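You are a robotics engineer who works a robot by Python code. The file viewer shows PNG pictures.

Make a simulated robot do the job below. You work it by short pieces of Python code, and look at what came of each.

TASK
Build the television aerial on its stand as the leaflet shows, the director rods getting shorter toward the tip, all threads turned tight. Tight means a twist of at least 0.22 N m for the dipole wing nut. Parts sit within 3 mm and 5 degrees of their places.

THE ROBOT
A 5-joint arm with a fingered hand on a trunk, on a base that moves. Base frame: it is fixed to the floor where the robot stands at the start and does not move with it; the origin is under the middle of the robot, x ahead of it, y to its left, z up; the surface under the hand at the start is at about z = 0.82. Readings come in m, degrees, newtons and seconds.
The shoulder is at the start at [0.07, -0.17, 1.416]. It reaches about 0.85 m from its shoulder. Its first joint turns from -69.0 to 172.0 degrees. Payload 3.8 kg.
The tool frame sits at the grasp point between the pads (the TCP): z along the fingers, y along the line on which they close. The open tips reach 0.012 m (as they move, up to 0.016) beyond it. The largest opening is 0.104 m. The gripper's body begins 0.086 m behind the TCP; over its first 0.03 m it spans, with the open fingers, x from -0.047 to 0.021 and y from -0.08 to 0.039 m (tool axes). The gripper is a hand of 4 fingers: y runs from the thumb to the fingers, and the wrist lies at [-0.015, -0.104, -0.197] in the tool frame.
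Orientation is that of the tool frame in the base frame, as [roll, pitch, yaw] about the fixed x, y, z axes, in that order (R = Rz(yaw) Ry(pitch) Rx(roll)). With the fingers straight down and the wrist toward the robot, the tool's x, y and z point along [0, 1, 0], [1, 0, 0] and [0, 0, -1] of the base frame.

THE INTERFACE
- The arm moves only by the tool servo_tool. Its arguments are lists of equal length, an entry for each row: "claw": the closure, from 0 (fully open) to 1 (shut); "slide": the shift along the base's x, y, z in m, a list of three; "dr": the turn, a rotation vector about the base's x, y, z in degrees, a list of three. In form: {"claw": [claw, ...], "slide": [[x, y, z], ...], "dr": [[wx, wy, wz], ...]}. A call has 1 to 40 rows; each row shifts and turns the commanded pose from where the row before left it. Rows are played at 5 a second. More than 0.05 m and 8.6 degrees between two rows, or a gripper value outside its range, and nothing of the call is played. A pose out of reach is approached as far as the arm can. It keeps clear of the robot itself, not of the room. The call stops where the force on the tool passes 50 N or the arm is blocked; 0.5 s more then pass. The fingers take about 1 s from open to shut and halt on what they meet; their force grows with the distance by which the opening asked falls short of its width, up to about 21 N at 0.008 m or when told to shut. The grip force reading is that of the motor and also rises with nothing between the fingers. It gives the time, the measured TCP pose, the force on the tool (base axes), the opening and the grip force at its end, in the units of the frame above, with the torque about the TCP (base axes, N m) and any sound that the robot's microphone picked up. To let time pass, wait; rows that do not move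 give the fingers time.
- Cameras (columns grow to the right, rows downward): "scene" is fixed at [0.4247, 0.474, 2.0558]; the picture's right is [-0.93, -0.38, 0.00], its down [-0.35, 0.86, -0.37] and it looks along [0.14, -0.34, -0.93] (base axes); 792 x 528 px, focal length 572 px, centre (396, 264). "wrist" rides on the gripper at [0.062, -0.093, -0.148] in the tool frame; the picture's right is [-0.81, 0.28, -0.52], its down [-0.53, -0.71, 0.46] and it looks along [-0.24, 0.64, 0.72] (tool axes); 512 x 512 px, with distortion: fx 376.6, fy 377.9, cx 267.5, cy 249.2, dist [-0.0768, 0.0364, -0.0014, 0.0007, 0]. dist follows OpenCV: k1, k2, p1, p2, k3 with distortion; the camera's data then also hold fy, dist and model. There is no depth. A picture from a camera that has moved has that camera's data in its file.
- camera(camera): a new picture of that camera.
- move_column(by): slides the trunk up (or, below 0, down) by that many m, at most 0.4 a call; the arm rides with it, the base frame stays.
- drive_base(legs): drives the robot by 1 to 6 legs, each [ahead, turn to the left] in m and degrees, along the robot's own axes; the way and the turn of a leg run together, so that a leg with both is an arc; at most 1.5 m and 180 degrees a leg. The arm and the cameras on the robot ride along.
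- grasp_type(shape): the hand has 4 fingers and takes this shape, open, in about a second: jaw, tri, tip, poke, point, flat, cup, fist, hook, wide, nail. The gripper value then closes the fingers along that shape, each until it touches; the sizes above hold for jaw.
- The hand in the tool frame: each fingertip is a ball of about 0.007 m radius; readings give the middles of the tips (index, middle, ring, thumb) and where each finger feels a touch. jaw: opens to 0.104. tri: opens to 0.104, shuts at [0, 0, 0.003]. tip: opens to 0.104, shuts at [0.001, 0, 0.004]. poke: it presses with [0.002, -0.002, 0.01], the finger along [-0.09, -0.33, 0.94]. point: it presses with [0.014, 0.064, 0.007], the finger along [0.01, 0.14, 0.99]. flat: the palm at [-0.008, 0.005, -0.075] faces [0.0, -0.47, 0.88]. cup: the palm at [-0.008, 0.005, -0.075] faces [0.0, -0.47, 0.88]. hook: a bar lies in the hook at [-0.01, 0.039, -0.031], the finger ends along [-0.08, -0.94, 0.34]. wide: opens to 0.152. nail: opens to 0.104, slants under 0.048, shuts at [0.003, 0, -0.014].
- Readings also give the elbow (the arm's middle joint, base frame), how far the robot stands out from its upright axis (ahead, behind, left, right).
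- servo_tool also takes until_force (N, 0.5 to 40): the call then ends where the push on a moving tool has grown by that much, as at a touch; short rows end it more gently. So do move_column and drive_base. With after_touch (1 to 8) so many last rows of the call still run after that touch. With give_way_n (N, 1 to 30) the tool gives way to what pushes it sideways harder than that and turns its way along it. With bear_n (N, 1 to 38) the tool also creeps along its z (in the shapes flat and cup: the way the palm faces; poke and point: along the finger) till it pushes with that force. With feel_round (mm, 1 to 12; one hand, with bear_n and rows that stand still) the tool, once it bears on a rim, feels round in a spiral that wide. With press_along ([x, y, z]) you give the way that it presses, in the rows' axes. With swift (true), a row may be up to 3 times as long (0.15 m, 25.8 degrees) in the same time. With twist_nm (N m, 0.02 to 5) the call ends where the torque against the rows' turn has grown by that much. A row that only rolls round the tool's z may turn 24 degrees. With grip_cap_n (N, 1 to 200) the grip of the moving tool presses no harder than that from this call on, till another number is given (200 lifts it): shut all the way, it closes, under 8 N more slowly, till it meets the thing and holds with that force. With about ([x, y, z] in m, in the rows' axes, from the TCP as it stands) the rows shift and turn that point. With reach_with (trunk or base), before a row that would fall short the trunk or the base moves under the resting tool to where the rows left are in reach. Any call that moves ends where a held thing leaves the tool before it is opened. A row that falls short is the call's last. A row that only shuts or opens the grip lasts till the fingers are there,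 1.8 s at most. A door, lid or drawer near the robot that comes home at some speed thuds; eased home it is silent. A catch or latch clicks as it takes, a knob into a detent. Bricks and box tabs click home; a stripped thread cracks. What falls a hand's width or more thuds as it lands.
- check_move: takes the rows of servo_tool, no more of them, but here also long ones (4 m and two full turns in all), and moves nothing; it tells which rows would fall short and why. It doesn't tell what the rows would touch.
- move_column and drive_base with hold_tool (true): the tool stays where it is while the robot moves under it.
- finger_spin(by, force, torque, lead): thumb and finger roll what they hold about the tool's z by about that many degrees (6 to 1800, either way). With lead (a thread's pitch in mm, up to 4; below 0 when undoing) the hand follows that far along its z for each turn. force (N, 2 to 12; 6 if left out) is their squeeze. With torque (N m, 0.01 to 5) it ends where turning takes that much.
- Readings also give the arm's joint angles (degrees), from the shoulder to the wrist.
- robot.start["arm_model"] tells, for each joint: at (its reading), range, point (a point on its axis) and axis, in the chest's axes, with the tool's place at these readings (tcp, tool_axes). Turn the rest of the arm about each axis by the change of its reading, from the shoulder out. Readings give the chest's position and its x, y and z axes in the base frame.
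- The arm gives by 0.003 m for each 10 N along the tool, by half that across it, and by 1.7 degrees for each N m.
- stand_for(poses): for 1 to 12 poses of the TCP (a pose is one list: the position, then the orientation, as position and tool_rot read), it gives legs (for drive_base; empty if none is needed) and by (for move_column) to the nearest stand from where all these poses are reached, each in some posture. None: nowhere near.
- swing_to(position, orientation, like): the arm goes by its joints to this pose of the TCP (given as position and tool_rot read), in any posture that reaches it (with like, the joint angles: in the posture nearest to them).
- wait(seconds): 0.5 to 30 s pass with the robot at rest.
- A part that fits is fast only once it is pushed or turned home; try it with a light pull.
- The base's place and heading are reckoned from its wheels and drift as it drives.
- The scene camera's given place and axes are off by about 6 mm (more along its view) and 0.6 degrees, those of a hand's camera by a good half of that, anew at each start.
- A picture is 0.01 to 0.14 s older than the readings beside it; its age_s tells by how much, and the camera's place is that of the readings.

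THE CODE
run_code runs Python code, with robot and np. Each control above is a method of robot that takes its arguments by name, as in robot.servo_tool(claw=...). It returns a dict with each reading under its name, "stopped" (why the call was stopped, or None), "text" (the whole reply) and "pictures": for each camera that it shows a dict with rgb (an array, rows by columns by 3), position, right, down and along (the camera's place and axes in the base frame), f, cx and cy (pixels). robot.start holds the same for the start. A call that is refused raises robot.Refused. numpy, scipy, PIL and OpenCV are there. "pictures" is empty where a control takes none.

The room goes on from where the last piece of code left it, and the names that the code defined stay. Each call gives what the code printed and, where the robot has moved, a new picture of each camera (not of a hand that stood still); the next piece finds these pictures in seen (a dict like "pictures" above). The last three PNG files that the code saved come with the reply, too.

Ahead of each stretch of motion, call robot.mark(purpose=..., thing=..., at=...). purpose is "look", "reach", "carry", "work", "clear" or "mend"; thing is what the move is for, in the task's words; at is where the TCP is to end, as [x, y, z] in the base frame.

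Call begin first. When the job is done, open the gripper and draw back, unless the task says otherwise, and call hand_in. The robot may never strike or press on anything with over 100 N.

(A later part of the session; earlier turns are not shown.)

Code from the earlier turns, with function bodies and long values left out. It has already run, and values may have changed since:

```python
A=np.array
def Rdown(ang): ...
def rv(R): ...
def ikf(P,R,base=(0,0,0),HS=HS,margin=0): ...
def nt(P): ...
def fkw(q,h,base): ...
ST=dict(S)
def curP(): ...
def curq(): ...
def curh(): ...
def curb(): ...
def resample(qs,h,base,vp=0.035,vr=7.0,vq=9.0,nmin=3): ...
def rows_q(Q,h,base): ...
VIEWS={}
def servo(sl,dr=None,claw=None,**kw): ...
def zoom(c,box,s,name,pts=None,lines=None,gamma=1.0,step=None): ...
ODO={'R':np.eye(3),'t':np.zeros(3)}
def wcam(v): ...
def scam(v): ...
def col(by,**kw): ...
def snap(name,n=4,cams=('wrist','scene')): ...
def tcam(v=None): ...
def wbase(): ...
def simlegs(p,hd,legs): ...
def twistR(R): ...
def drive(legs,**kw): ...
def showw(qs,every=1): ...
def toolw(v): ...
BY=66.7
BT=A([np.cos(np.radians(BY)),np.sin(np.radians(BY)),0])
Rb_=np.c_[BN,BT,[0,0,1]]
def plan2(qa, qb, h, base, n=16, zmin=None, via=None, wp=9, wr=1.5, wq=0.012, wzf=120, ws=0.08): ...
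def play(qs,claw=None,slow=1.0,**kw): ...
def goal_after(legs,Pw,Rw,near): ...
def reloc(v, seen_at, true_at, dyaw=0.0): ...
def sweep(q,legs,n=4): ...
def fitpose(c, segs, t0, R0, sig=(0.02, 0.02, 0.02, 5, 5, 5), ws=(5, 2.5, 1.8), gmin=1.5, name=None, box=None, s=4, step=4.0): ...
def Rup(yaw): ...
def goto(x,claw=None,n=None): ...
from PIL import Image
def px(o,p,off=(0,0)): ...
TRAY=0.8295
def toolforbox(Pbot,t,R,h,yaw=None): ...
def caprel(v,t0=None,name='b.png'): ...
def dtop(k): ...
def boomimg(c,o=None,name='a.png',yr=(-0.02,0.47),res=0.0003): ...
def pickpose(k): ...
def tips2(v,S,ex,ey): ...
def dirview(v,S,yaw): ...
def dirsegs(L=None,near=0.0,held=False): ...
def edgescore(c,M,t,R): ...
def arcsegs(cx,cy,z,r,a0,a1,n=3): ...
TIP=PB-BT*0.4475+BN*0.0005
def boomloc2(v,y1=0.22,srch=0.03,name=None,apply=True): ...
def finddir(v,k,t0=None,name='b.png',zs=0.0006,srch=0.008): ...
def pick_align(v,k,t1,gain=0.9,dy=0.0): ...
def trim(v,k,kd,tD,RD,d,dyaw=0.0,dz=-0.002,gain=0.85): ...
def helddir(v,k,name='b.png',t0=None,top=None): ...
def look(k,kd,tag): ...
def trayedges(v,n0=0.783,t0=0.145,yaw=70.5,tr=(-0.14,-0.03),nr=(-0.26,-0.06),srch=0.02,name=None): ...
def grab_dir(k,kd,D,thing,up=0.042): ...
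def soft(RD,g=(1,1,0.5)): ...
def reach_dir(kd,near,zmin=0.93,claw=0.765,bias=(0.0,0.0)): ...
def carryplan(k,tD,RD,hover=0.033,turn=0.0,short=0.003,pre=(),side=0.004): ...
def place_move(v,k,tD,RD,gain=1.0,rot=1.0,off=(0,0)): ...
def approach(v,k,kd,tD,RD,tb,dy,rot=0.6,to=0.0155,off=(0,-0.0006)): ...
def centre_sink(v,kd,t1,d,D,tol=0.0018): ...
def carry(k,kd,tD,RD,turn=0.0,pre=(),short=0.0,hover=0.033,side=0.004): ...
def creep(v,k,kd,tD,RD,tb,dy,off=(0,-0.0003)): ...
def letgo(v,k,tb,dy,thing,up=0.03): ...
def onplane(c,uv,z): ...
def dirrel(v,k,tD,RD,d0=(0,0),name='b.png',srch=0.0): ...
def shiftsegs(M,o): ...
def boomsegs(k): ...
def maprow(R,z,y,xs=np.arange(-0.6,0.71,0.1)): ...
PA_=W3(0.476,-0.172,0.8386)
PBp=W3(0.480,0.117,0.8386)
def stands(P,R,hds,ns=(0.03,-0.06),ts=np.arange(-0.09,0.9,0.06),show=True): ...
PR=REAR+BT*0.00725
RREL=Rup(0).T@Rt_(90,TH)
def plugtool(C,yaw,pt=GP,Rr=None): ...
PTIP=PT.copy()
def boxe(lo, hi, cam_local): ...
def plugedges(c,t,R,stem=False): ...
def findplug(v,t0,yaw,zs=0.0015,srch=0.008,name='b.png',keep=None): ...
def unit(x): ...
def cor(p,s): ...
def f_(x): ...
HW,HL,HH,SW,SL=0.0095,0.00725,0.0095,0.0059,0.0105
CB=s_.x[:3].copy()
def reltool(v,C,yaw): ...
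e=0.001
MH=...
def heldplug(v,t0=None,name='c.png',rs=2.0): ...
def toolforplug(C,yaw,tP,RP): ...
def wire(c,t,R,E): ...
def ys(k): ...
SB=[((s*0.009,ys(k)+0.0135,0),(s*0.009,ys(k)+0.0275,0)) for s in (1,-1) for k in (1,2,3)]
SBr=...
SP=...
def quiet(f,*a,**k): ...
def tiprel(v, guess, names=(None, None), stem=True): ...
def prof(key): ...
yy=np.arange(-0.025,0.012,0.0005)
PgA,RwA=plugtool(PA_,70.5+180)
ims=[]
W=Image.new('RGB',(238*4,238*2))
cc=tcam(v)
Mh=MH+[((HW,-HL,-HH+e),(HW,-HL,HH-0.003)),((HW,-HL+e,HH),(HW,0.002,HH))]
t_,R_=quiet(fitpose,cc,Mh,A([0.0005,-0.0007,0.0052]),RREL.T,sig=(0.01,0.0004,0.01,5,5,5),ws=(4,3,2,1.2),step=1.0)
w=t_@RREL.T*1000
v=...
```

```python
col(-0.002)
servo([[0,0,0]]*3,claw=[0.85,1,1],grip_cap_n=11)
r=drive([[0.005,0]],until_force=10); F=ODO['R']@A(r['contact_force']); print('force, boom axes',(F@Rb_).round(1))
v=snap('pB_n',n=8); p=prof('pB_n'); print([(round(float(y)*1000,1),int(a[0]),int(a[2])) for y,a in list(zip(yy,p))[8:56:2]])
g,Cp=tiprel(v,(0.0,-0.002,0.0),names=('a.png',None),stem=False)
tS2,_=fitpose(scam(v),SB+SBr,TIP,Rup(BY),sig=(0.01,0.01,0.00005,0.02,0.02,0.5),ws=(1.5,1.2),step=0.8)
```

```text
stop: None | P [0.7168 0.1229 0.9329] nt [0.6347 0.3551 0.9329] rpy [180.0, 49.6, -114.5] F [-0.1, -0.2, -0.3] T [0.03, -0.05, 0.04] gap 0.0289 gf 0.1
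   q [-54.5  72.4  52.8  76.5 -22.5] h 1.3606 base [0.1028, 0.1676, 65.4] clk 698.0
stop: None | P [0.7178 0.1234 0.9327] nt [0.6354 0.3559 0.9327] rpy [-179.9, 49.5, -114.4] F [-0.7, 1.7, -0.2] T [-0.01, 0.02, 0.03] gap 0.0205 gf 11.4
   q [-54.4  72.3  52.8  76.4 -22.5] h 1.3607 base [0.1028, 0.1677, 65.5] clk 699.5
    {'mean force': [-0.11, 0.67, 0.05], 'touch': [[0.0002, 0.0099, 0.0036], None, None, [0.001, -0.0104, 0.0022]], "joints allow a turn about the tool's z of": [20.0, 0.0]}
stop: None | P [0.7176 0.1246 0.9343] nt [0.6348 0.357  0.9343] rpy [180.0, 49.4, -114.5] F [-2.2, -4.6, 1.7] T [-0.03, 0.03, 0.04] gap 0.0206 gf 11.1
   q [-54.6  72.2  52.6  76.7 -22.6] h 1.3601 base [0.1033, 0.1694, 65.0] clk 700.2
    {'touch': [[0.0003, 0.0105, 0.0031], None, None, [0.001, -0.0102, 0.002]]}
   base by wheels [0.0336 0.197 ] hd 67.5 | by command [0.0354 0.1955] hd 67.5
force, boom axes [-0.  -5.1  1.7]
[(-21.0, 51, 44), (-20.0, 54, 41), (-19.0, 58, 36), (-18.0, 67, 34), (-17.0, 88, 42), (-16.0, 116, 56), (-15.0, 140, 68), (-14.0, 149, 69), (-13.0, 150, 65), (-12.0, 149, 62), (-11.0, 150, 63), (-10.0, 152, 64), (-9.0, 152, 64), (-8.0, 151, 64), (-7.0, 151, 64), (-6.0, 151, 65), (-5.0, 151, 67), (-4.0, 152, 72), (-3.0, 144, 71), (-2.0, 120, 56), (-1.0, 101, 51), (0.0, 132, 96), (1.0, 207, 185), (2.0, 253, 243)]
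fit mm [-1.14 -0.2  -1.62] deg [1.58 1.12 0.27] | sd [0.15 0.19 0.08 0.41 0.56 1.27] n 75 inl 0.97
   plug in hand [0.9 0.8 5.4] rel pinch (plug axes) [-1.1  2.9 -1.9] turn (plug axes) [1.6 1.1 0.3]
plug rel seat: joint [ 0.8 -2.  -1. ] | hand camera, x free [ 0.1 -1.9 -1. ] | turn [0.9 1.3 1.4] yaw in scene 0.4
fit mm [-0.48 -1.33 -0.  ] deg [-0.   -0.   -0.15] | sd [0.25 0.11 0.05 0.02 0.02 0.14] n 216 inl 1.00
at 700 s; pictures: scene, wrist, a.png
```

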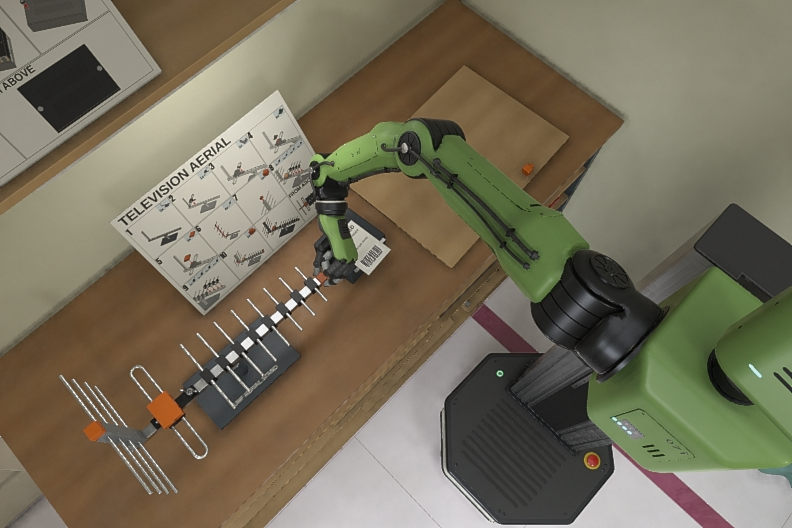

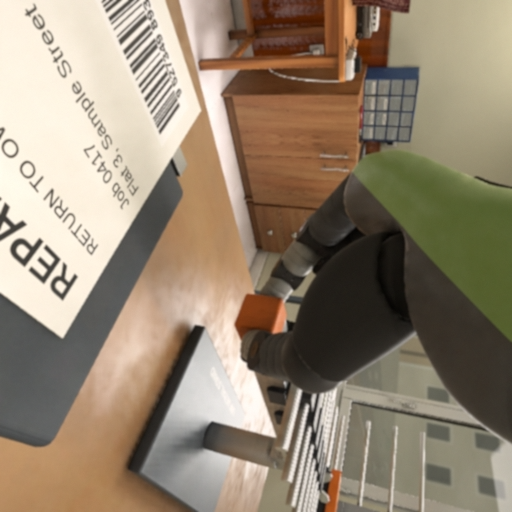

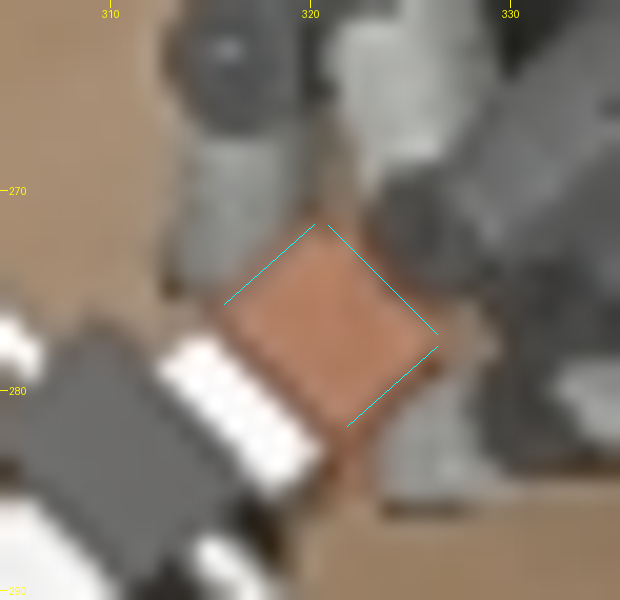

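```python
r=drive([[0.004,0]],until_force=6); F=ODO['R']@A(r['contact_force']); print('force, boom axes',(F@Rb_).round(1))
v=snap('pB_o',n=8); p=prof('pB_o'); print([(round(float(y)*1000,1),int(a[0]),int(a[2])) for y,a in list(zip(yy,p))[8:56:2]])
g,Cp=tiprel(v,(0.0,-0.002,0.0),names=('a.png',None),stem=False)
tS2,_=fitpose(scam(v),SB+SBr,TIP,Rup(BY),sig=(0.01,0.01,0.00005,0.02,0.02,0.5),ws=(1.5,1.2),step=0.8)
```

```text
stop: stopped in leg 1: the force on the tool changed by as much as was asked; the commanded pose now lies on the row's line, as far along as the tool got | P [0.7177 0.1242 0.9343] nt [0.6351 0.3566 0.9343] rpy [179.7, 49.3, -114.7] F [-2.3, -0.8, 0.8] T [0.02, 0.0, 0.0] gap 0.0206 gf 11.0
   q [-54.9  72.   52.1  77.4 -22.8] h 1.3601 base [0.1077, 0.1718, 65.4] clk 702.1
    {'touch': [[0.0007, 0.0113, 0.0028], None, None, [0.0009, -0.01, 0.0023]], 'stopped in leg 1': "the force on the tool changed by as much as was asked; the commanded pose now lies on the row's line, as far along as the tool got"}
   base by wheels [0.0364 0.1982] hd 67.6 | by command [0.0356 0.1995] hd 67.5
force, boom axes [-1.7 -1.7  0.8]
[(-21.0, 52, 44), (-20.0, 55, 41), (-19.0, 60, 37), (-18.0, 70, 34), (-17.0, 92, 41), (-16.0, 121, 56), (-15.0, 144, 67), (-14.0, 154, 69), (-13.0, 155, 66), (-12.0, 154, 63), (-11.0, 153, 62), (-10.0, 154, 63), (-9.0, 154, 63), (-8.0, 153, 64), (-7.0, 153, 64), (-6.0, 152, 64), (-5.0, 151, 66), (-4.0, 152, 70), (-3.0, 145, 70), (-2.0, 121, 57), (-1.0, 102, 51), (0.0, 132, 96), (1.0, 207, 184), (2.0, 253, 243)]
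fit mm [-1.21 -0.18 -1.53] deg [1.92 0.73 0.23] | sd [0.15 0.19 0.08 0.4  0.55 1.25] n 75 inl 0.99
   plug in hand [0.8 0.9 5.3] rel pinch (plug axes) [-1.2  3.  -1.8] turn (plug axes) [1.9 0.7 0.2]
plug rel seat: joint [ 0.7 -1.8 -1. ] | hand camera, x free [ 0.2 -1.7 -1. ] | turn [1.2 0.9 1.3] yaw in scene 0.7
fit mm [-0.48 -1.31 -0.  ] deg [-0.   -0.   -0.15] | sd [0.25 0.11 0.05 0.02 0.02 0.14] n 216 inl 1.00
at 702 s; pictures: scene, wrist, a.png
```

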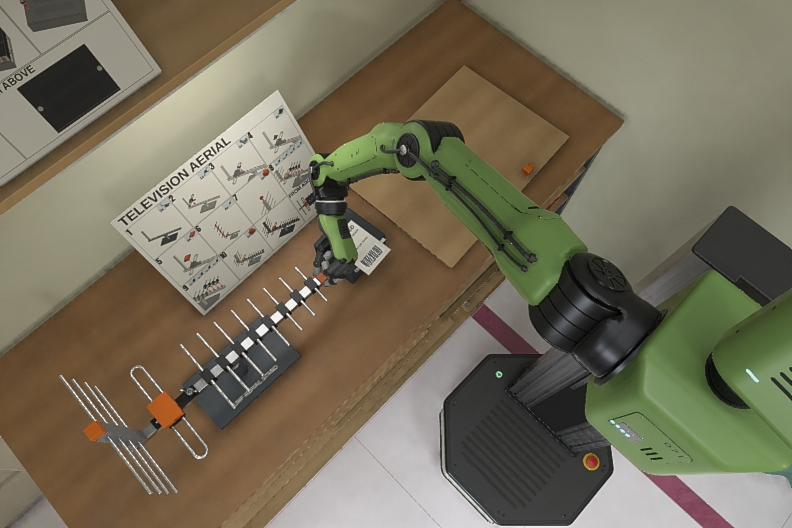

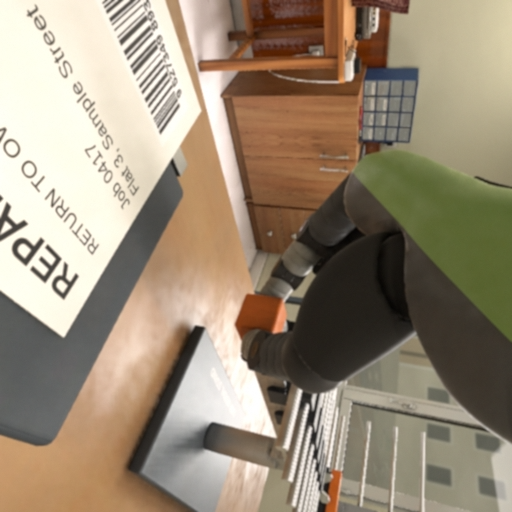

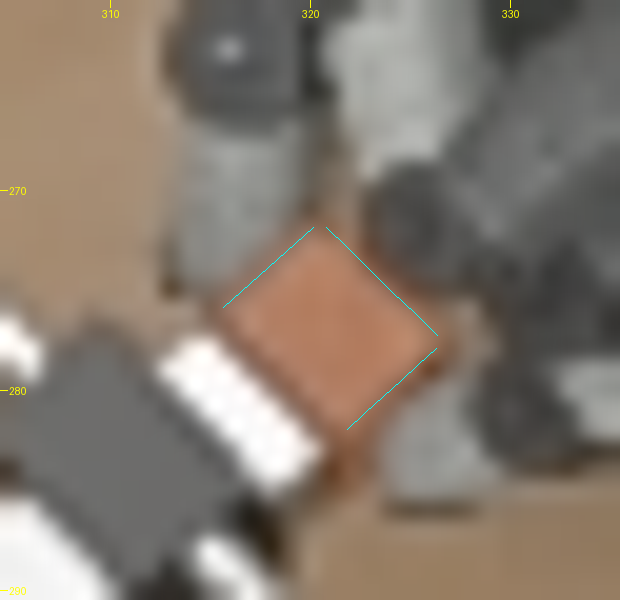

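```python
reloc(v,Cp,PTIP+Rb_@g)
robot.mark(purpose='clear',thing='tip end plug',at=(curP()+[0,0,0.12]).tolist())
servo([[0,0,0]]*3,claw=[0.70]*3); col(0.122)
robot.mark(purpose='reach',thing='rear end plug',at=PgA.tolist())
legs=[[-0.13,-10],[-0.135,17]]; print(nt(simlegs(*wbase(),legs)[0]),goal_after(legs,PgA,RwA,[-54,35,95,-90,95])); sweep(curq(),legs)
drive(legs); v=snap('pA_a')
```

```text
base now [0.0357 0.1982] 67.59
stop: None | P [0.7189 0.1244 0.9319] nt [0.6361 0.3572 0.9319] rpy [179.8, 49.4, -114.6] F [-0.4, -0.4, 0.0] T [0.0, -0.03, 0.02] gap 0.0316 gf 0.0
   q [-54.8  72.   52.2  77.2 -22.9] h 1.361 base [0.1077, 0.1718, 65.4] clk 703.9
    {'mean force': [-0.79, -0.22, 0.33], "joints allow a turn about the tool's z of": [20.0, 0.0]}
stop: None | P [0.7174 0.1263 1.054 ] nt [0.6341 0.3585 1.054 ] rpy [-180.0, 49.4, -114.6] F [-0.9, -0.2, 0.8] T [0.01, 0.03, 0.0] gap 0.0316 gf 0.2
   q [-54.9  72.   52.4  77.  -22.9] h 1.4828 base [0.1077, 0.1718, 65.4] clk 705.8
[ 0.0087 -0.064   0.    ] [-55.1223  33.8597  93.4409 -90.7009  94.9811   1.4045]
sweep [[0.621, 0.379, 1.055], [0.626, 0.321, 1.055], [0.628, 0.263, 1.055], [0.628, 0.205, 1.055], [0.625, 0.146, 1.055], [0.625, 0.146, 1.055], [0.612, 0.158, 1.055], [0.597, 0.169, 1.055], [0.582, 0.178, 1.055], [0.566, 0.186, 1.055]]
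stop: None | P [ 0.5883 -0.0393  1.0557] nt [0.5677 0.1593 1.0557] rpy [179.9, 49.5, -107.7] F [-0.6, 0.3, 0.6] T [0.01, -0.02, 0.0] gap 0.0316 gf 0.1
   q [-54.9  71.9  52.3  77.  -23. ] h 1.4837 base [-0.0194, -0.0632, 72.4] clk 708.5
   base by wheels [ 0.0041 -0.0727] hd 74.6 | by command [ 0.0087 -0.064 ] hd 74.6
at 709 s; pictures: scene, wrist
```

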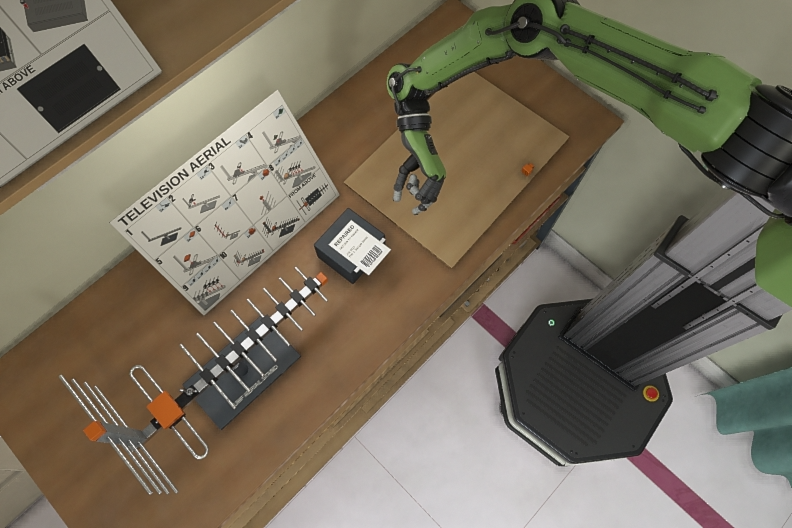

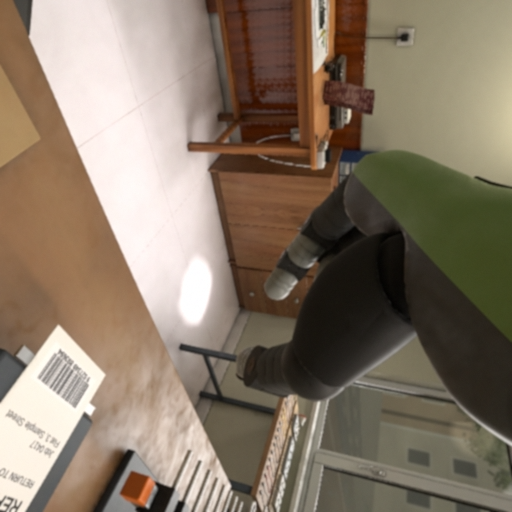

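```python
c=wcam(v)
K0=onplane(wcam(VIEWS['pB_b']),[[35,268]],TRAY+0.002)[0]; K0=K0+(PBp-CB)*[1,1,0]
K1=onplane(c,[[39.5,137]],TRAY+0.002)[0]
tq,Rq=findplug(v,PTIP-BT*0.002+A([0,0,0.002]),BY,zs=0.0003,srch=0.014,name='a.png')
print('corner',nt(K0),nt(K1),'plug',((tq-(PTIP-BT*0.002))@Rb_*1000).round(1))
ang=lambda d:np.degrees(np.arctan2(d[1],d[0])); dyaw=ang(tq-K1)-ang(PTIP-BT*0.002-K0); print(dyaw,np.linalg.norm((tq-K1)[:2]),np.linalg.norm((PTIP-BT*0.002-K0)[:2]))
reloc(v,K1,K0,dyaw*0.5)
x=goal_after([],PgA,RwA,[-54,35,95,-90,95]); print(x)
Q=plan2(curq(),x[:5],curh(),curb(),n=24,zmin=0.94,wr=0.3,ws=0.15,wp=5); showw(Q,2)
sl,dr=rows_q(resample(Q,curh(),curb(),vp=0.035,vr=7,vq=9),curh(),curb()); print(len(sl),robot.check_move(claw=[0]*len(sl),slide=sl,dr=dr)['text'])
```

```text
fit mm [-0.1  -0.65 -0.11] deg [ 0.01 -0.    0.45] | sd [0.13 0.58 0.28 0.05 0.05 0.54] n 91 inl 1.00
corner [0.453  0.1431 0.8315] [0.4601 0.1483 0.8315] plug [4.7 0.9 2.8]
-0.14558764395990664 0.2846596505978025 0.2897921109235293
base now [ 0.0018 -0.0697] 74.66
[-53.1268  33.7648  90.6381 -89.5799  93.9055   1.4127]
[-55.  72.  52.  77. -23.] tcp [0.56  0.181 1.055] yaw 165 lean 49 knuckle [0.512 0.147 1.081] cam [0.664 0.035 1.105]
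[-60.  72.  67.  47. -10.] tcp [0.556 0.167 0.986] yaw 151 lean 34 knuckle [0.499 0.156 1.013] cam [0.611 0.02  1.085]
[-63.  72.  80.  18.   4.] tcp [0.553 0.152 0.949] yaw 136 lean 30 knuckle [0.493 0.163 0.969] cam [0.549 0.018 1.077]
[-63.  71.  91. -10.  18.] tcp [0.552 0.136 0.941] yaw 118 lean 36 knuckle [0.499 0.17  0.951] cam [0.486 0.026 1.074]
[-62.  66. 100. -36.  32.] tcp [0.547 0.094 0.942] yaw 93 lean 43 knuckle [0.512 0.147 0.947] cam [0.427 0.027 1.066]
[-59.  58. 104. -58.  45.] tcp [0.537 0.047 0.948] yaw 66 lean 48 knuckle [0.526 0.11  0.952] cam [0.384 0.036 1.053]
[-55.  52. 106. -75.  57.] tcp [0.524 0.008 0.955] yaw 40 lean 51 knuckle [0.537 0.07  0.962] cam [0.365 0.053 1.039]
[-52.  47. 105. -88.  67.] tcp [ 0.511 -0.023  0.959] yaw 19 lean 52 knuckle [0.541 0.032 0.971] cam [0.363 0.066 1.024]
[-50.  43. 103. -97.  76.] tcp [ 0.501 -0.052  0.959] yaw 3 lean 53 knuckle [ 0.541 -0.004  0.976] cam [0.368 0.067 1.01 ]
[ -49.   40.  100. -100.   82.] tcp [ 0.495 -0.081  0.955] yaw -7 lean 54 knuckle [ 0.539 -0.039  0.976] cam [0.376 0.056 0.996]
[ -50.   38.   97. -100.   87.] tcp [ 0.492 -0.111  0.946] yaw -14 lean 54 knuckle [ 0.538 -0.074  0.97 ] cam [0.383 0.035 0.983]
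[-52.  36.  94. -96.  90.] tcp [ 0.488 -0.142  0.933] yaw -17 lean 53 knuckle [ 0.536 -0.108  0.958] cam [0.387 0.009 0.972]
[-53.  34.  91. -90.  94.] tcp [ 0.477 -0.17   0.912] yaw -19 lean 50 knuckle [ 0.527 -0.139  0.938] cam [ 0.384 -0.016  0.96 ]
32 every row is in reach
fingertips at the last pose, as now bent (base frame): [[0.402, -0.345, 0.909], [0.39, -0.303, 0.948], [0.386, -0.306, 0.967], [0.36, -0.327, 0.91]]
at 709 s; pictures: scene, wrist, a.png
```

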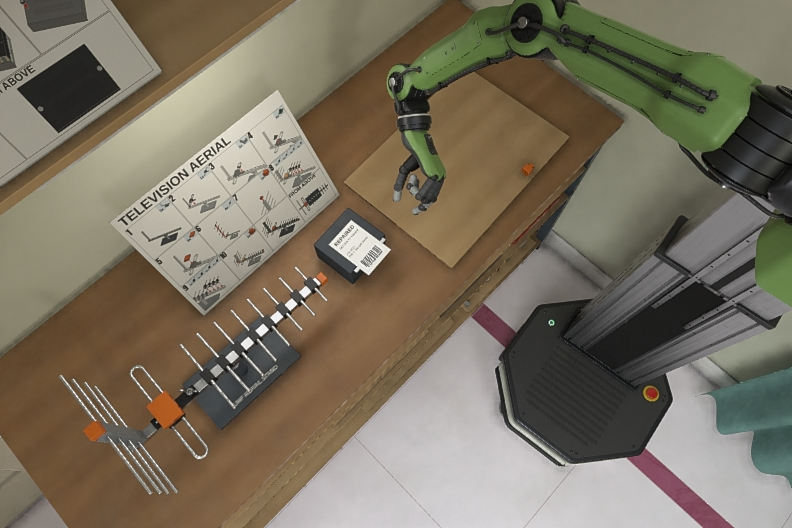

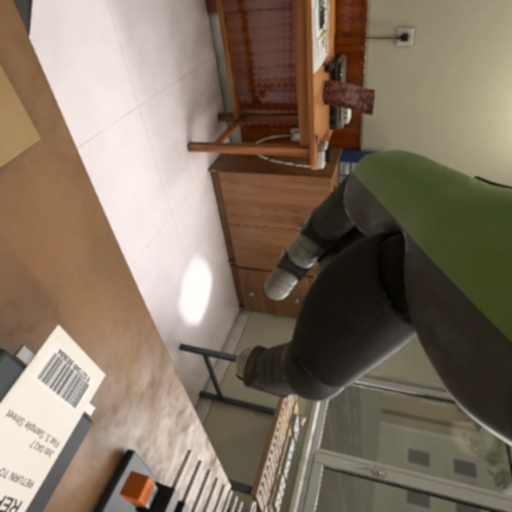

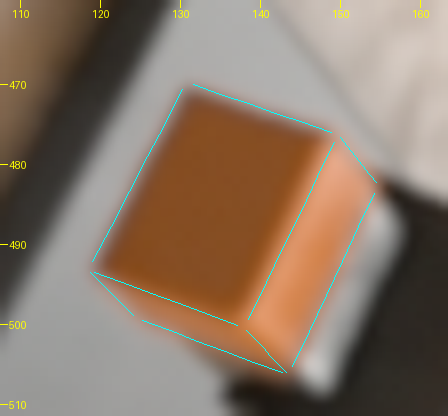

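```python
tb0,Rb0=fitpose(scam(VIEWS['pB_a']),SP,PBp,Rup(71),sig=(0.01,0.01,0.00005,0.02,0.02,3),ws=(2,1.5,1.2),step=0.6,name='a.png',s=20)
ta0,Ra0=fitpose(scam(v),SP[:3],PA_,Rup(250.5),sig=(0.01,0.01,0.00005,0.02,0.02,3),ws=(2,1.5,1.2),step=0.6,name='b.png',s=20)
PA2=ta0-(tb0-PBp); print(nt(PA2))
PgA,RwA=plugtool(PA2,250.5); x=goal_after([],PgA,RwA,[-54,35,95,-90,95])
assert np.linalg.norm(PA2-PA_)<0.008
Q=plan2(curq(),x[:5],curh(),curb(),n=24,zmin=0.94,wr=0.3,ws=0.15,wp=5)
r=play(Q); print(curq()-x[:5])
v=snap('pA_b')
```

```text
fit mm [-0.41  0.95  0.  ] deg [-0.    0.    0.14] | sd [0.27 0.31 0.05 0.02 0.02 1.52] n 43 inl 1.00
fit mm [ 0.31 -3.09 -0.  ] deg [ 0.    0.   -0.87] | sd [0.33 0.43 0.05 0.02 0.02 2.34] n 25 inl 1.00
[ 0.4761 -0.1699  0.8386]
stop: None | P [ 0.3856 -0.3299  0.9122] nt [ 0.4736 -0.1823  0.9122] rpy [-179.9, 50.1, 68.4] F [0.7, 0.2, 0.2] T [-0.01, 0.0, 0.0] gap 0.0316 gf 0.1
   q [-52.6  33.9  90.5 -89.9  93.5] h 1.4834 base [-0.0194, -0.0632, 72.4] clk 715.5
    {"joints allow a turn about the tool's z of": [10.0, 0.0]}
[ 0.1978  0.1382 -0.0386 -0.1462 -0.2226]
at 715 s; pictures: scene, wrist, a.png, b.png
```

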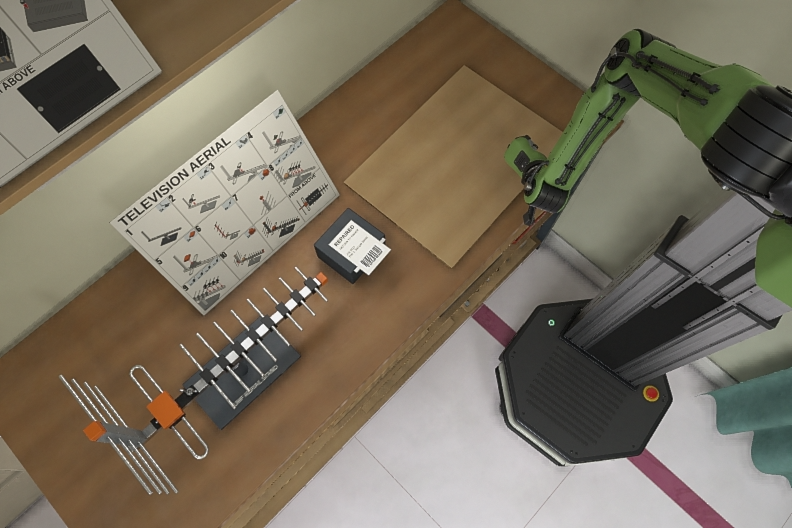

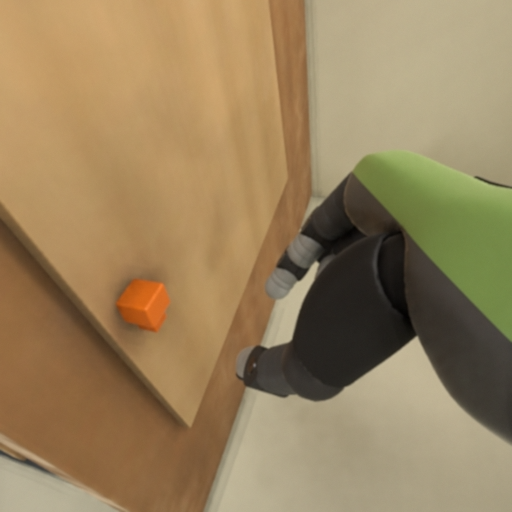

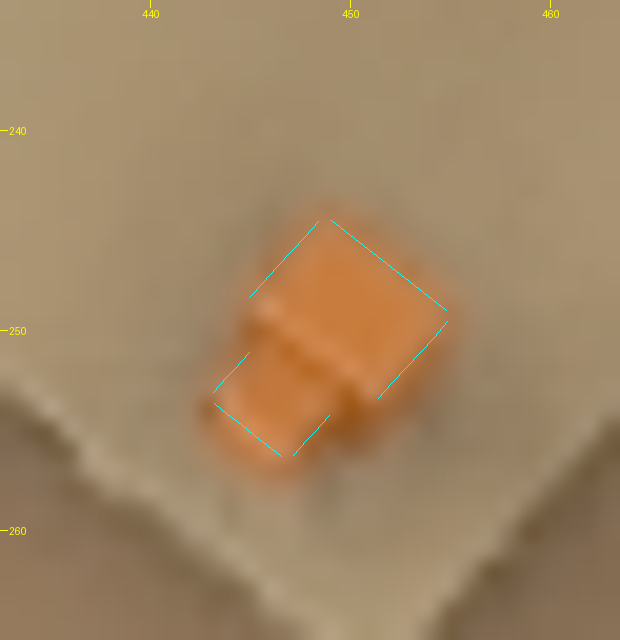

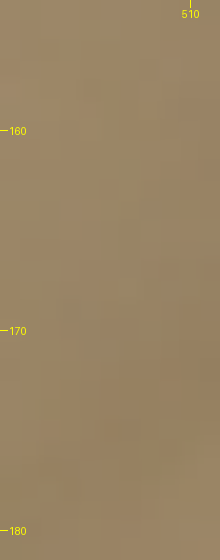

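```python
t1,R1=findplug(v,PA2+[0,0,0.001],250.5,zs=0.0015,srch=0.014); yA=twistR(R1@Rup(0).T@Rdown(0))[0]; print(nt(t1),yA); D=reltool(v,t1,yA)
t1b,_=findplug(v,t1*[1,1,0]+[0,0,0.8395],yA,zs=0.0001,srch=0.004,name=None); print(nt(t1b)); D=reltool(v,t1b,yA)
```

```text
fit mm [ 0.9  -0.25  1.25] deg [-0.01  0.01 -3.96] | sd [0.24 0.41 0.3  0.05 0.05 0.34] n 117 inl 1.00
[ 0.4767 -0.1681  0.84  ] -113.46222088619692
index, thumb rel plug [[-23.9, -2.0, 67.8], [20.8, 0.6, 68.2]] tool turn [0.1 0.  4.2]
fit mm [ 0.58 -0.85 -0.01] deg [-0.01  0.01 -0.1 ] | sd [0.1  0.14 0.1  0.05 0.05 0.34] n 117 inl 1.00
[ 0.4764 -0.1677  0.8403]
index, thumb rel plug [[-24.2, -1.6, 67.5], [20.6, 1.0, 67.9]] tool turn [0.1 0.  4.2]
at 715 s; pictures: b.png
```

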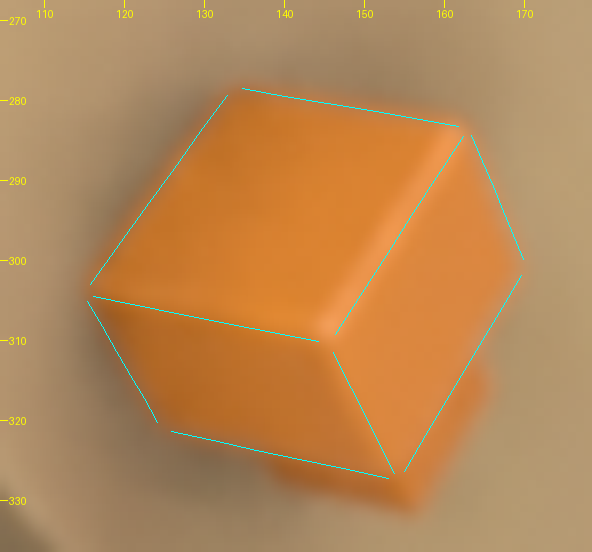

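```python
CA_=t1b.copy(); yA=246.6
Pw,Rw=plugtool(CA_,yA); Pw=Pw-Rup(yA)@A([0,0.0005,0])
o,Rt=toolw(v); b=curb(); h=curh(); q=curq(); p,R,_=fkw(q,h,b); Rn=ODO['R'].T@Rw@Rt.T@ODO['R']@R; P=p+ODO['R'].T@(Pw-o)
x=min(ikf(P,Rn,b,HS=np.arange(h-0.25,h+0.1,0.002)),key=lambda z:np.abs(z[:5]-q).max()); print(x,q,h)
left=goto(x); print(left)
col(left+0.022)
v=snap('pA_c'); t1,R1=findplug(v,CA_,yA,zs=0.0004,srch=0.005); yA=twistR(R1@Rup(0).T@Rdown(0))[0]; print(nt(t1),yA); D=reltool(v,t1,yA)
```

```text
[-45.7541  30.825   80.0449 -86.6249  92.1643   1.4498] [-52.6  33.9  90.5 -89.9  93.5] 1.4834
stop: None | P [ 0.3818 -0.33    0.8776] nt [ 0.4701 -0.1836  0.8776] rpy [-179.9, 50.3, 64.3] F [0.3, 0.5, -1.3] T [0.01, -0.01, -0.01] gap 0.0316 gf 0.1
   q [-45.9  30.7  80.2 -86.9  92.1] h 1.4834 base [-0.0194, -0.0632, 72.4] clk 716.4
    {"joints allow a turn about the tool's z of": [0.0, 0.0]}
-0.03361970310491391
stop: None | P [ 0.3826 -0.3306  0.8661] nt [ 0.471  -0.1839  0.8661] rpy [-179.7, 50.3, 64.3] F [0.3, 0.3, 0.0] T [-0.01, -0.01, 0.02] gap 0.0316 gf 0.2
   q [-45.5  30.6  79.4 -86.3  92. ] h 1.4756 base [-0.0194, -0.0632, 72.4] clk 717.1
fit mm [-1.31  1.72 -0.89] deg [ 0.   -0.01 -0.13] | sd [0.23 0.39 0.18 0.05 0.05 0.4 ] n 113 inl 1.00
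[ 0.4787 -0.1694  0.8404] -113.52847163197829
index, thumb rel plug [[-20.9, 1.5, 22.9], [23.9, 0.7, 23.5]] tool turn [ 0.1 -0.4 -0. ]
at 717 s; pictures: scene, wrist, b.png
```

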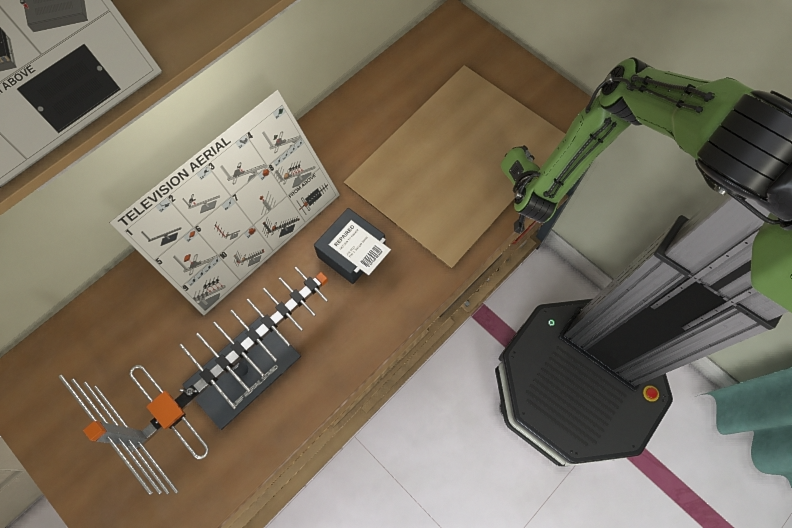

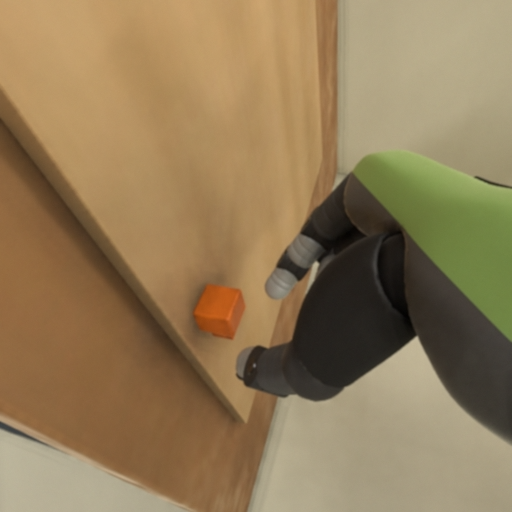

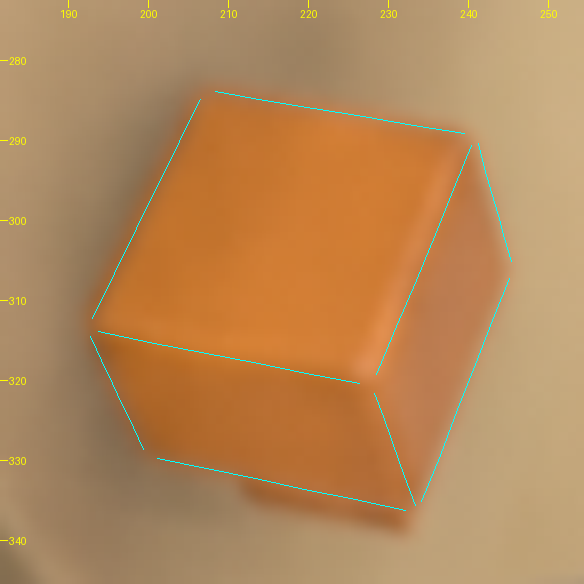

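```python
CA_=t1.copy()
r=col(-0.0228,until_force=2.5)
v=snap('pA_d'); t2,R2=findplug(v,CA_,yA,zs=0.0002,srch=0.003); print(nt(t2)); D=reltool(v,t2,yA)
```

```text
stop: None | P [ 0.3813 -0.3302  0.844 ] nt [ 0.4697 -0.184   0.844 ] rpy [-179.9, 50.0, 64.3] F [0.3, 0.3, -0.2] T [-0.02, 0.02, 0.02] gap 0.0316 gf 0.0
   q [-45.9  30.7  80.3 -86.8  92.2] h 1.4483 base [-0.0194, -0.0632, 72.4] clk 719.0
fit mm [ 1.15 -0.98 -0.05] deg [-0.01 -0.   -0.65] | sd [0.21 0.34 0.11 0.05 0.05 0.37] n 113 inl 1.00
[ 0.4784 -0.1677  0.8394]
index, thumb rel plug [[-20.0, 1.5, 1.0], [24.8, 0.8, 1.5]] tool turn [ 0.1 -0.1  0. ]
at 719 s; pictures: scene, wrist, b.png
```

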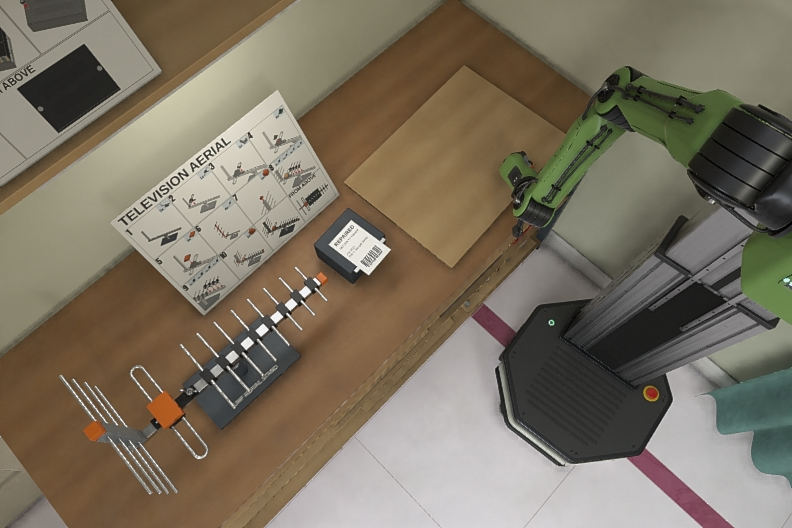

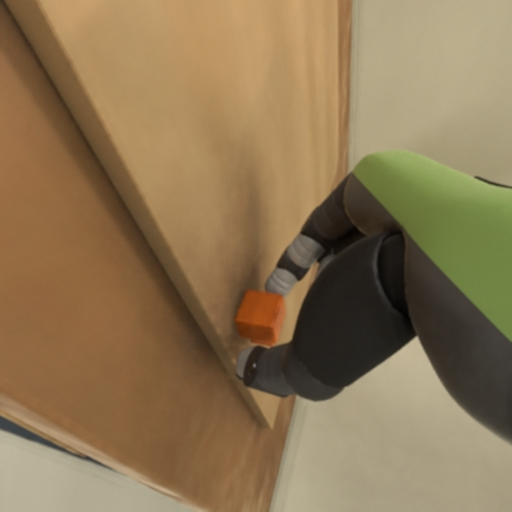

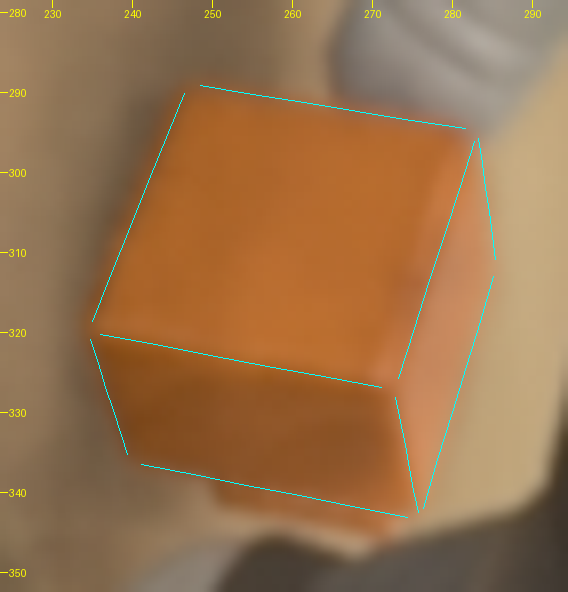

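```python
reloc(v,A([t2[0],t2[1],0]),PA2)
servo([[0,0,0]]*3,claw=[0.85,1,1],grip_cap_n=11)
robot.mark(purpose='carry',thing='rear end plug',at=plugtool(PR,BY+180)[0].tolist())
col(1.486-curh()); print(ST['fingertips'],ST['touch'])
v=snap('pA_e'); tP,RP=heldplug(v)
print('black desk foot',nt(onplane(wcam(VIEWS['pA_a']),[[182,347]],0)[0]),'wood desk',nt(onplane(wcam(VIEWS['pA_a']),[[189,147]],0)[0]),'round thing',nt(onplane(wcam(VIEWS['n4_a']),[[277,70]],0.3)[0]),'bench corner',nt(onplane(wcam(VIEWS['n4_a']),[[197,55]],0.82)[0]))
```

```text
base now [-0.0001 -0.0719] 74.67
stop: None | P [ 0.3812 -0.3302  0.8439] nt [ 0.4696 -0.184   0.8439] rpy [-179.9, 50.0, 64.3] F [0.3, -0.4, -0.2] T [0.02, -0.03, 0.02] gap 0.0189 gf 10.6
   q [-45.9  30.7  80.2 -86.8  92.1] h 1.4484 base [-0.0194, -0.0632, 72.4] clk 720.9
    {'mean force': [0.03, 0.12, 0.03], 'touch': [[-0.0004, 0.0111, 0.003], None, None, [0.0, -0.0088, 0.0018]], "joints allow a turn about the tool's z of": [0.0, 0.0]}
stop: None | P [ 0.3833 -0.3298  0.8804] nt [ 0.4714 -0.1829  0.8804] rpy [-180.0, 50.1, 64.4] F [-0.4, 0.0, 0.9] T [0.03, -0.03, -0.01] gap 0.0189 gf 11.3
   q [-46.3  30.9  80.9 -87.1  92.3] h 1.4844 base [-0.0194, -0.0632, 72.4] clk 722.0
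    {'touch': [[-0.0003, 0.0105, 0.0026], None, None, [0.001, -0.0091, 0.0017]]}
[[0.0, 0.0158, 0.0039], [-0.0085, -0.0017, -0.059], [-0.0249, -0.0047, -0.065], [0.0002, -0.0141, 0.0018]] [[-0.0003, 0.0105, 0.0026], None, None, [0.001, -0.0091, 0.0017]]
fit mm [-1.5  -0.27 -0.39] deg [3.09 2.3  2.01] | sd [0.16 0.19 0.08 0.44 0.63 1.4 ] n 74 inl 1.00
   plug in hand [-0.   2.4  4.5] rel pinch (plug axes) [-1.5  1.4 -1. ] turn (plug axes) [3.1 2.3 2. ]
black desk foot [-0.3946  1.9782  0.    ] wood desk [-1.0791  0.9754  0.    ] round thing [0.6854 2.3091 0.3   ] bench corner [0.4619 1.0644 0.82  ]
at 722 s; pictures: scene, wrist, c.png
```

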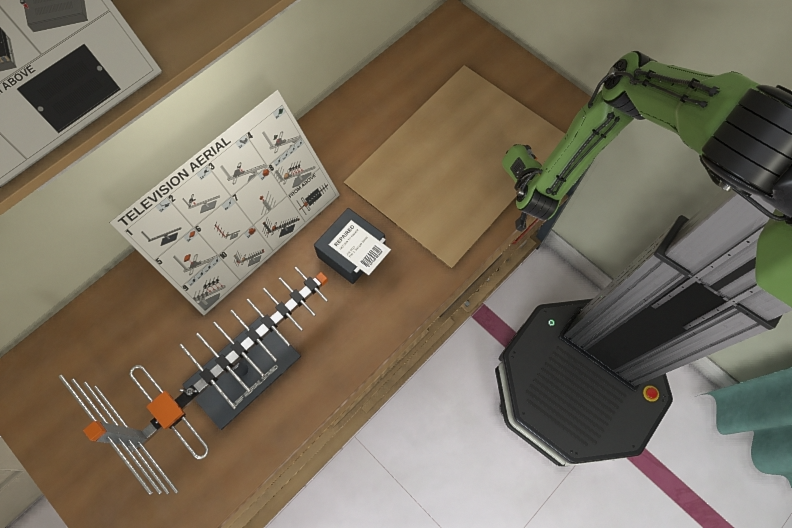

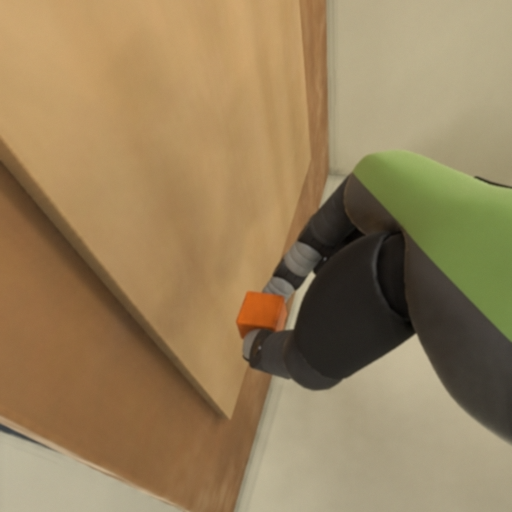

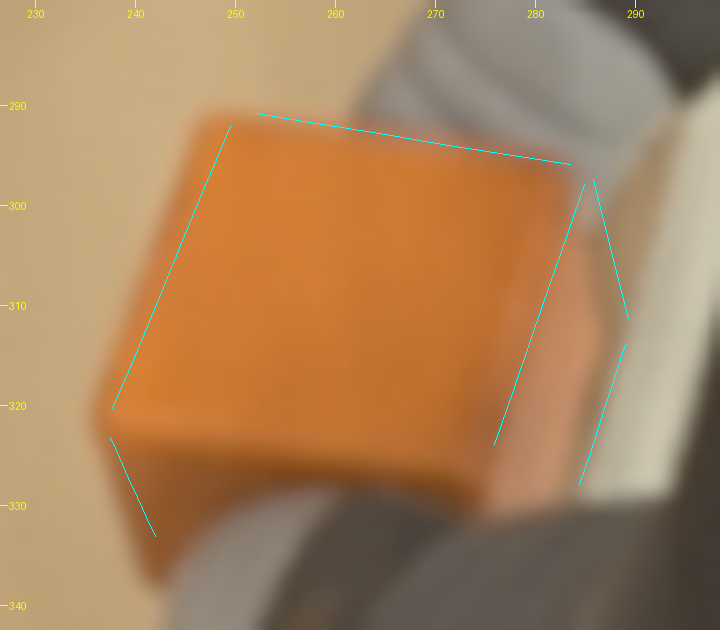

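```python
def blue(c):
    c=dict(c); im=c['avg'] if 'avg' in c else c['rgb']; g_=np.repeat(im[...,2:3],3,2); c['avg']=g_; c['rgb']=g_; return c
def heldplug(v,t0=None,name='c.png',rs=2.0,bl=False):
    c=tcam(v); F=A(v['st']['fingertips'])[[0,3]]; t0=A([0.0,F[:,1].mean(),0.003]) if t0 is None else t0
    if bl: c=blue(c)
    t,R=quiet(fitpose,c,MH,t0,RREL.T,sig=(0.01,0.0003,0.01,rs,rs*2,rs),ws=(3,2,1.5),step=1.2,name=name,s=10)
    print('   plug in hand',(t*1000).round(1),'rel pinch (plug axes)',((t-F.mean(0))@RREL.T*1000).round(1),'turn (plug axes)',np.degrees(rv(RREL@R)).round(1)); return t,R
tP,RP=heldplug(v,bl=True)
_=heldplug(VIEWS['pB_e'],bl=True,name=None); _=heldplug(VIEWS['pB_g'],bl=True,name=None)
p0,h0=wbase()
Pi,Ri=toolforplug(PR+BT*(SL+0.026),BY+180,tP,RREL.T)
for legs in ([[0.55,2],[0.32,BY-h0-2]],[[0.50,2],[0.36,BY-h0-2]],[[0.45,3],[0.42,BY-h0-3]],[[0.87,BY-h0]]):
    p1,h1=simlegs(p0,h0,legs); x=goal_after(legs,Pi,Ri,[0,50,50,-88,55]); print(legs,nt(p1).round(3),x.round(2)); sweep(curq(),legs)
```

```text
plug in hand [0.8 1.2 2.8] rel pinch (plug axes) [-0.4 -0.5 -0.5] turn (plug axes) [3.1 1.8 1.9]
   plug in hand [ 0.4 -2.7  3.5] rel pinch (plug axes) [1.  0.3 0.2] turn (plug axes) [ 1.8 -1.5 -1.5]
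   plug in hand [ 0.7 -2.   3.6] rel pinch (plug axes) [ 1.2  0.3 -1. ] turn (plug axes) [-0.1 -0.6 -2.4]
[[0.55, 2], [0.32, np.float64(-9.96955807149493)]] [-0.057  0.796  0.   ] [  1.59  50.48  46.76 -85.5   52.8    1.42]
sweep [[0.473, -0.168, 0.881], [0.463, -0.027, 0.881], [0.452, 0.114, 0.881], [0.44, 0.255, 0.881], [0.426, 0.396, 0.881], [0.426, 0.396, 0.881], [0.416, 0.455, 0.881], [0.407, 0.515, 0.881], [0.402, 0.574, 0.881], [0.399, 0.634, 0.881]]
[[0.5, 2], [0.36, np.float64(-9.96955807149493)]] [-0.054  0.786  0.   ] [  1.9   50.67  48.9  -87.84  52.49   1.41]
sweep [[0.473, -0.168, 0.881], [0.464, -0.039, 0.881], [0.454, 0.089, 0.881], [0.443, 0.218, 0.881], [0.431, 0.346, 0.881], [0.431, 0.346, 0.881], [0.419, 0.415, 0.881], [0.411, 0.485, 0.881], [0.405, 0.555, 0.881], [0.402, 0.625, 0.881]]
[[0.45, 3], [0.42, np.float64(-10.96955807149493)]] [-0.058  0.796  0.   ] [  1.7   50.55  46.68 -85.5   52.69   1.42]
sweep [[0.473, -0.168, 0.881], [0.465, -0.05, 0.881], [0.456, 0.069, 0.881], [0.445, 0.187, 0.881], [0.433, 0.305, 0.881], [0.433, 0.305, 0.881], [0.418, 0.386, 0.881], [0.408, 0.468, 0.881], [0.401, 0.551, 0.881], [0.398, 0.634, 0.881]]
[[0.87, np.float64(-7.96955807149493)]] [-0.004  0.798  0.   ] [ -5.27  46.67  57.75 -91.95  59.19   1.45]
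sweep [[0.473, -0.168, 0.881], [0.457, 0.033, 0.881], [0.448, 0.234, 0.881], [0.447, 0.435, 0.881], [0.452, 0.636, 0.881]]
at 722 s; pictures: c.png
```

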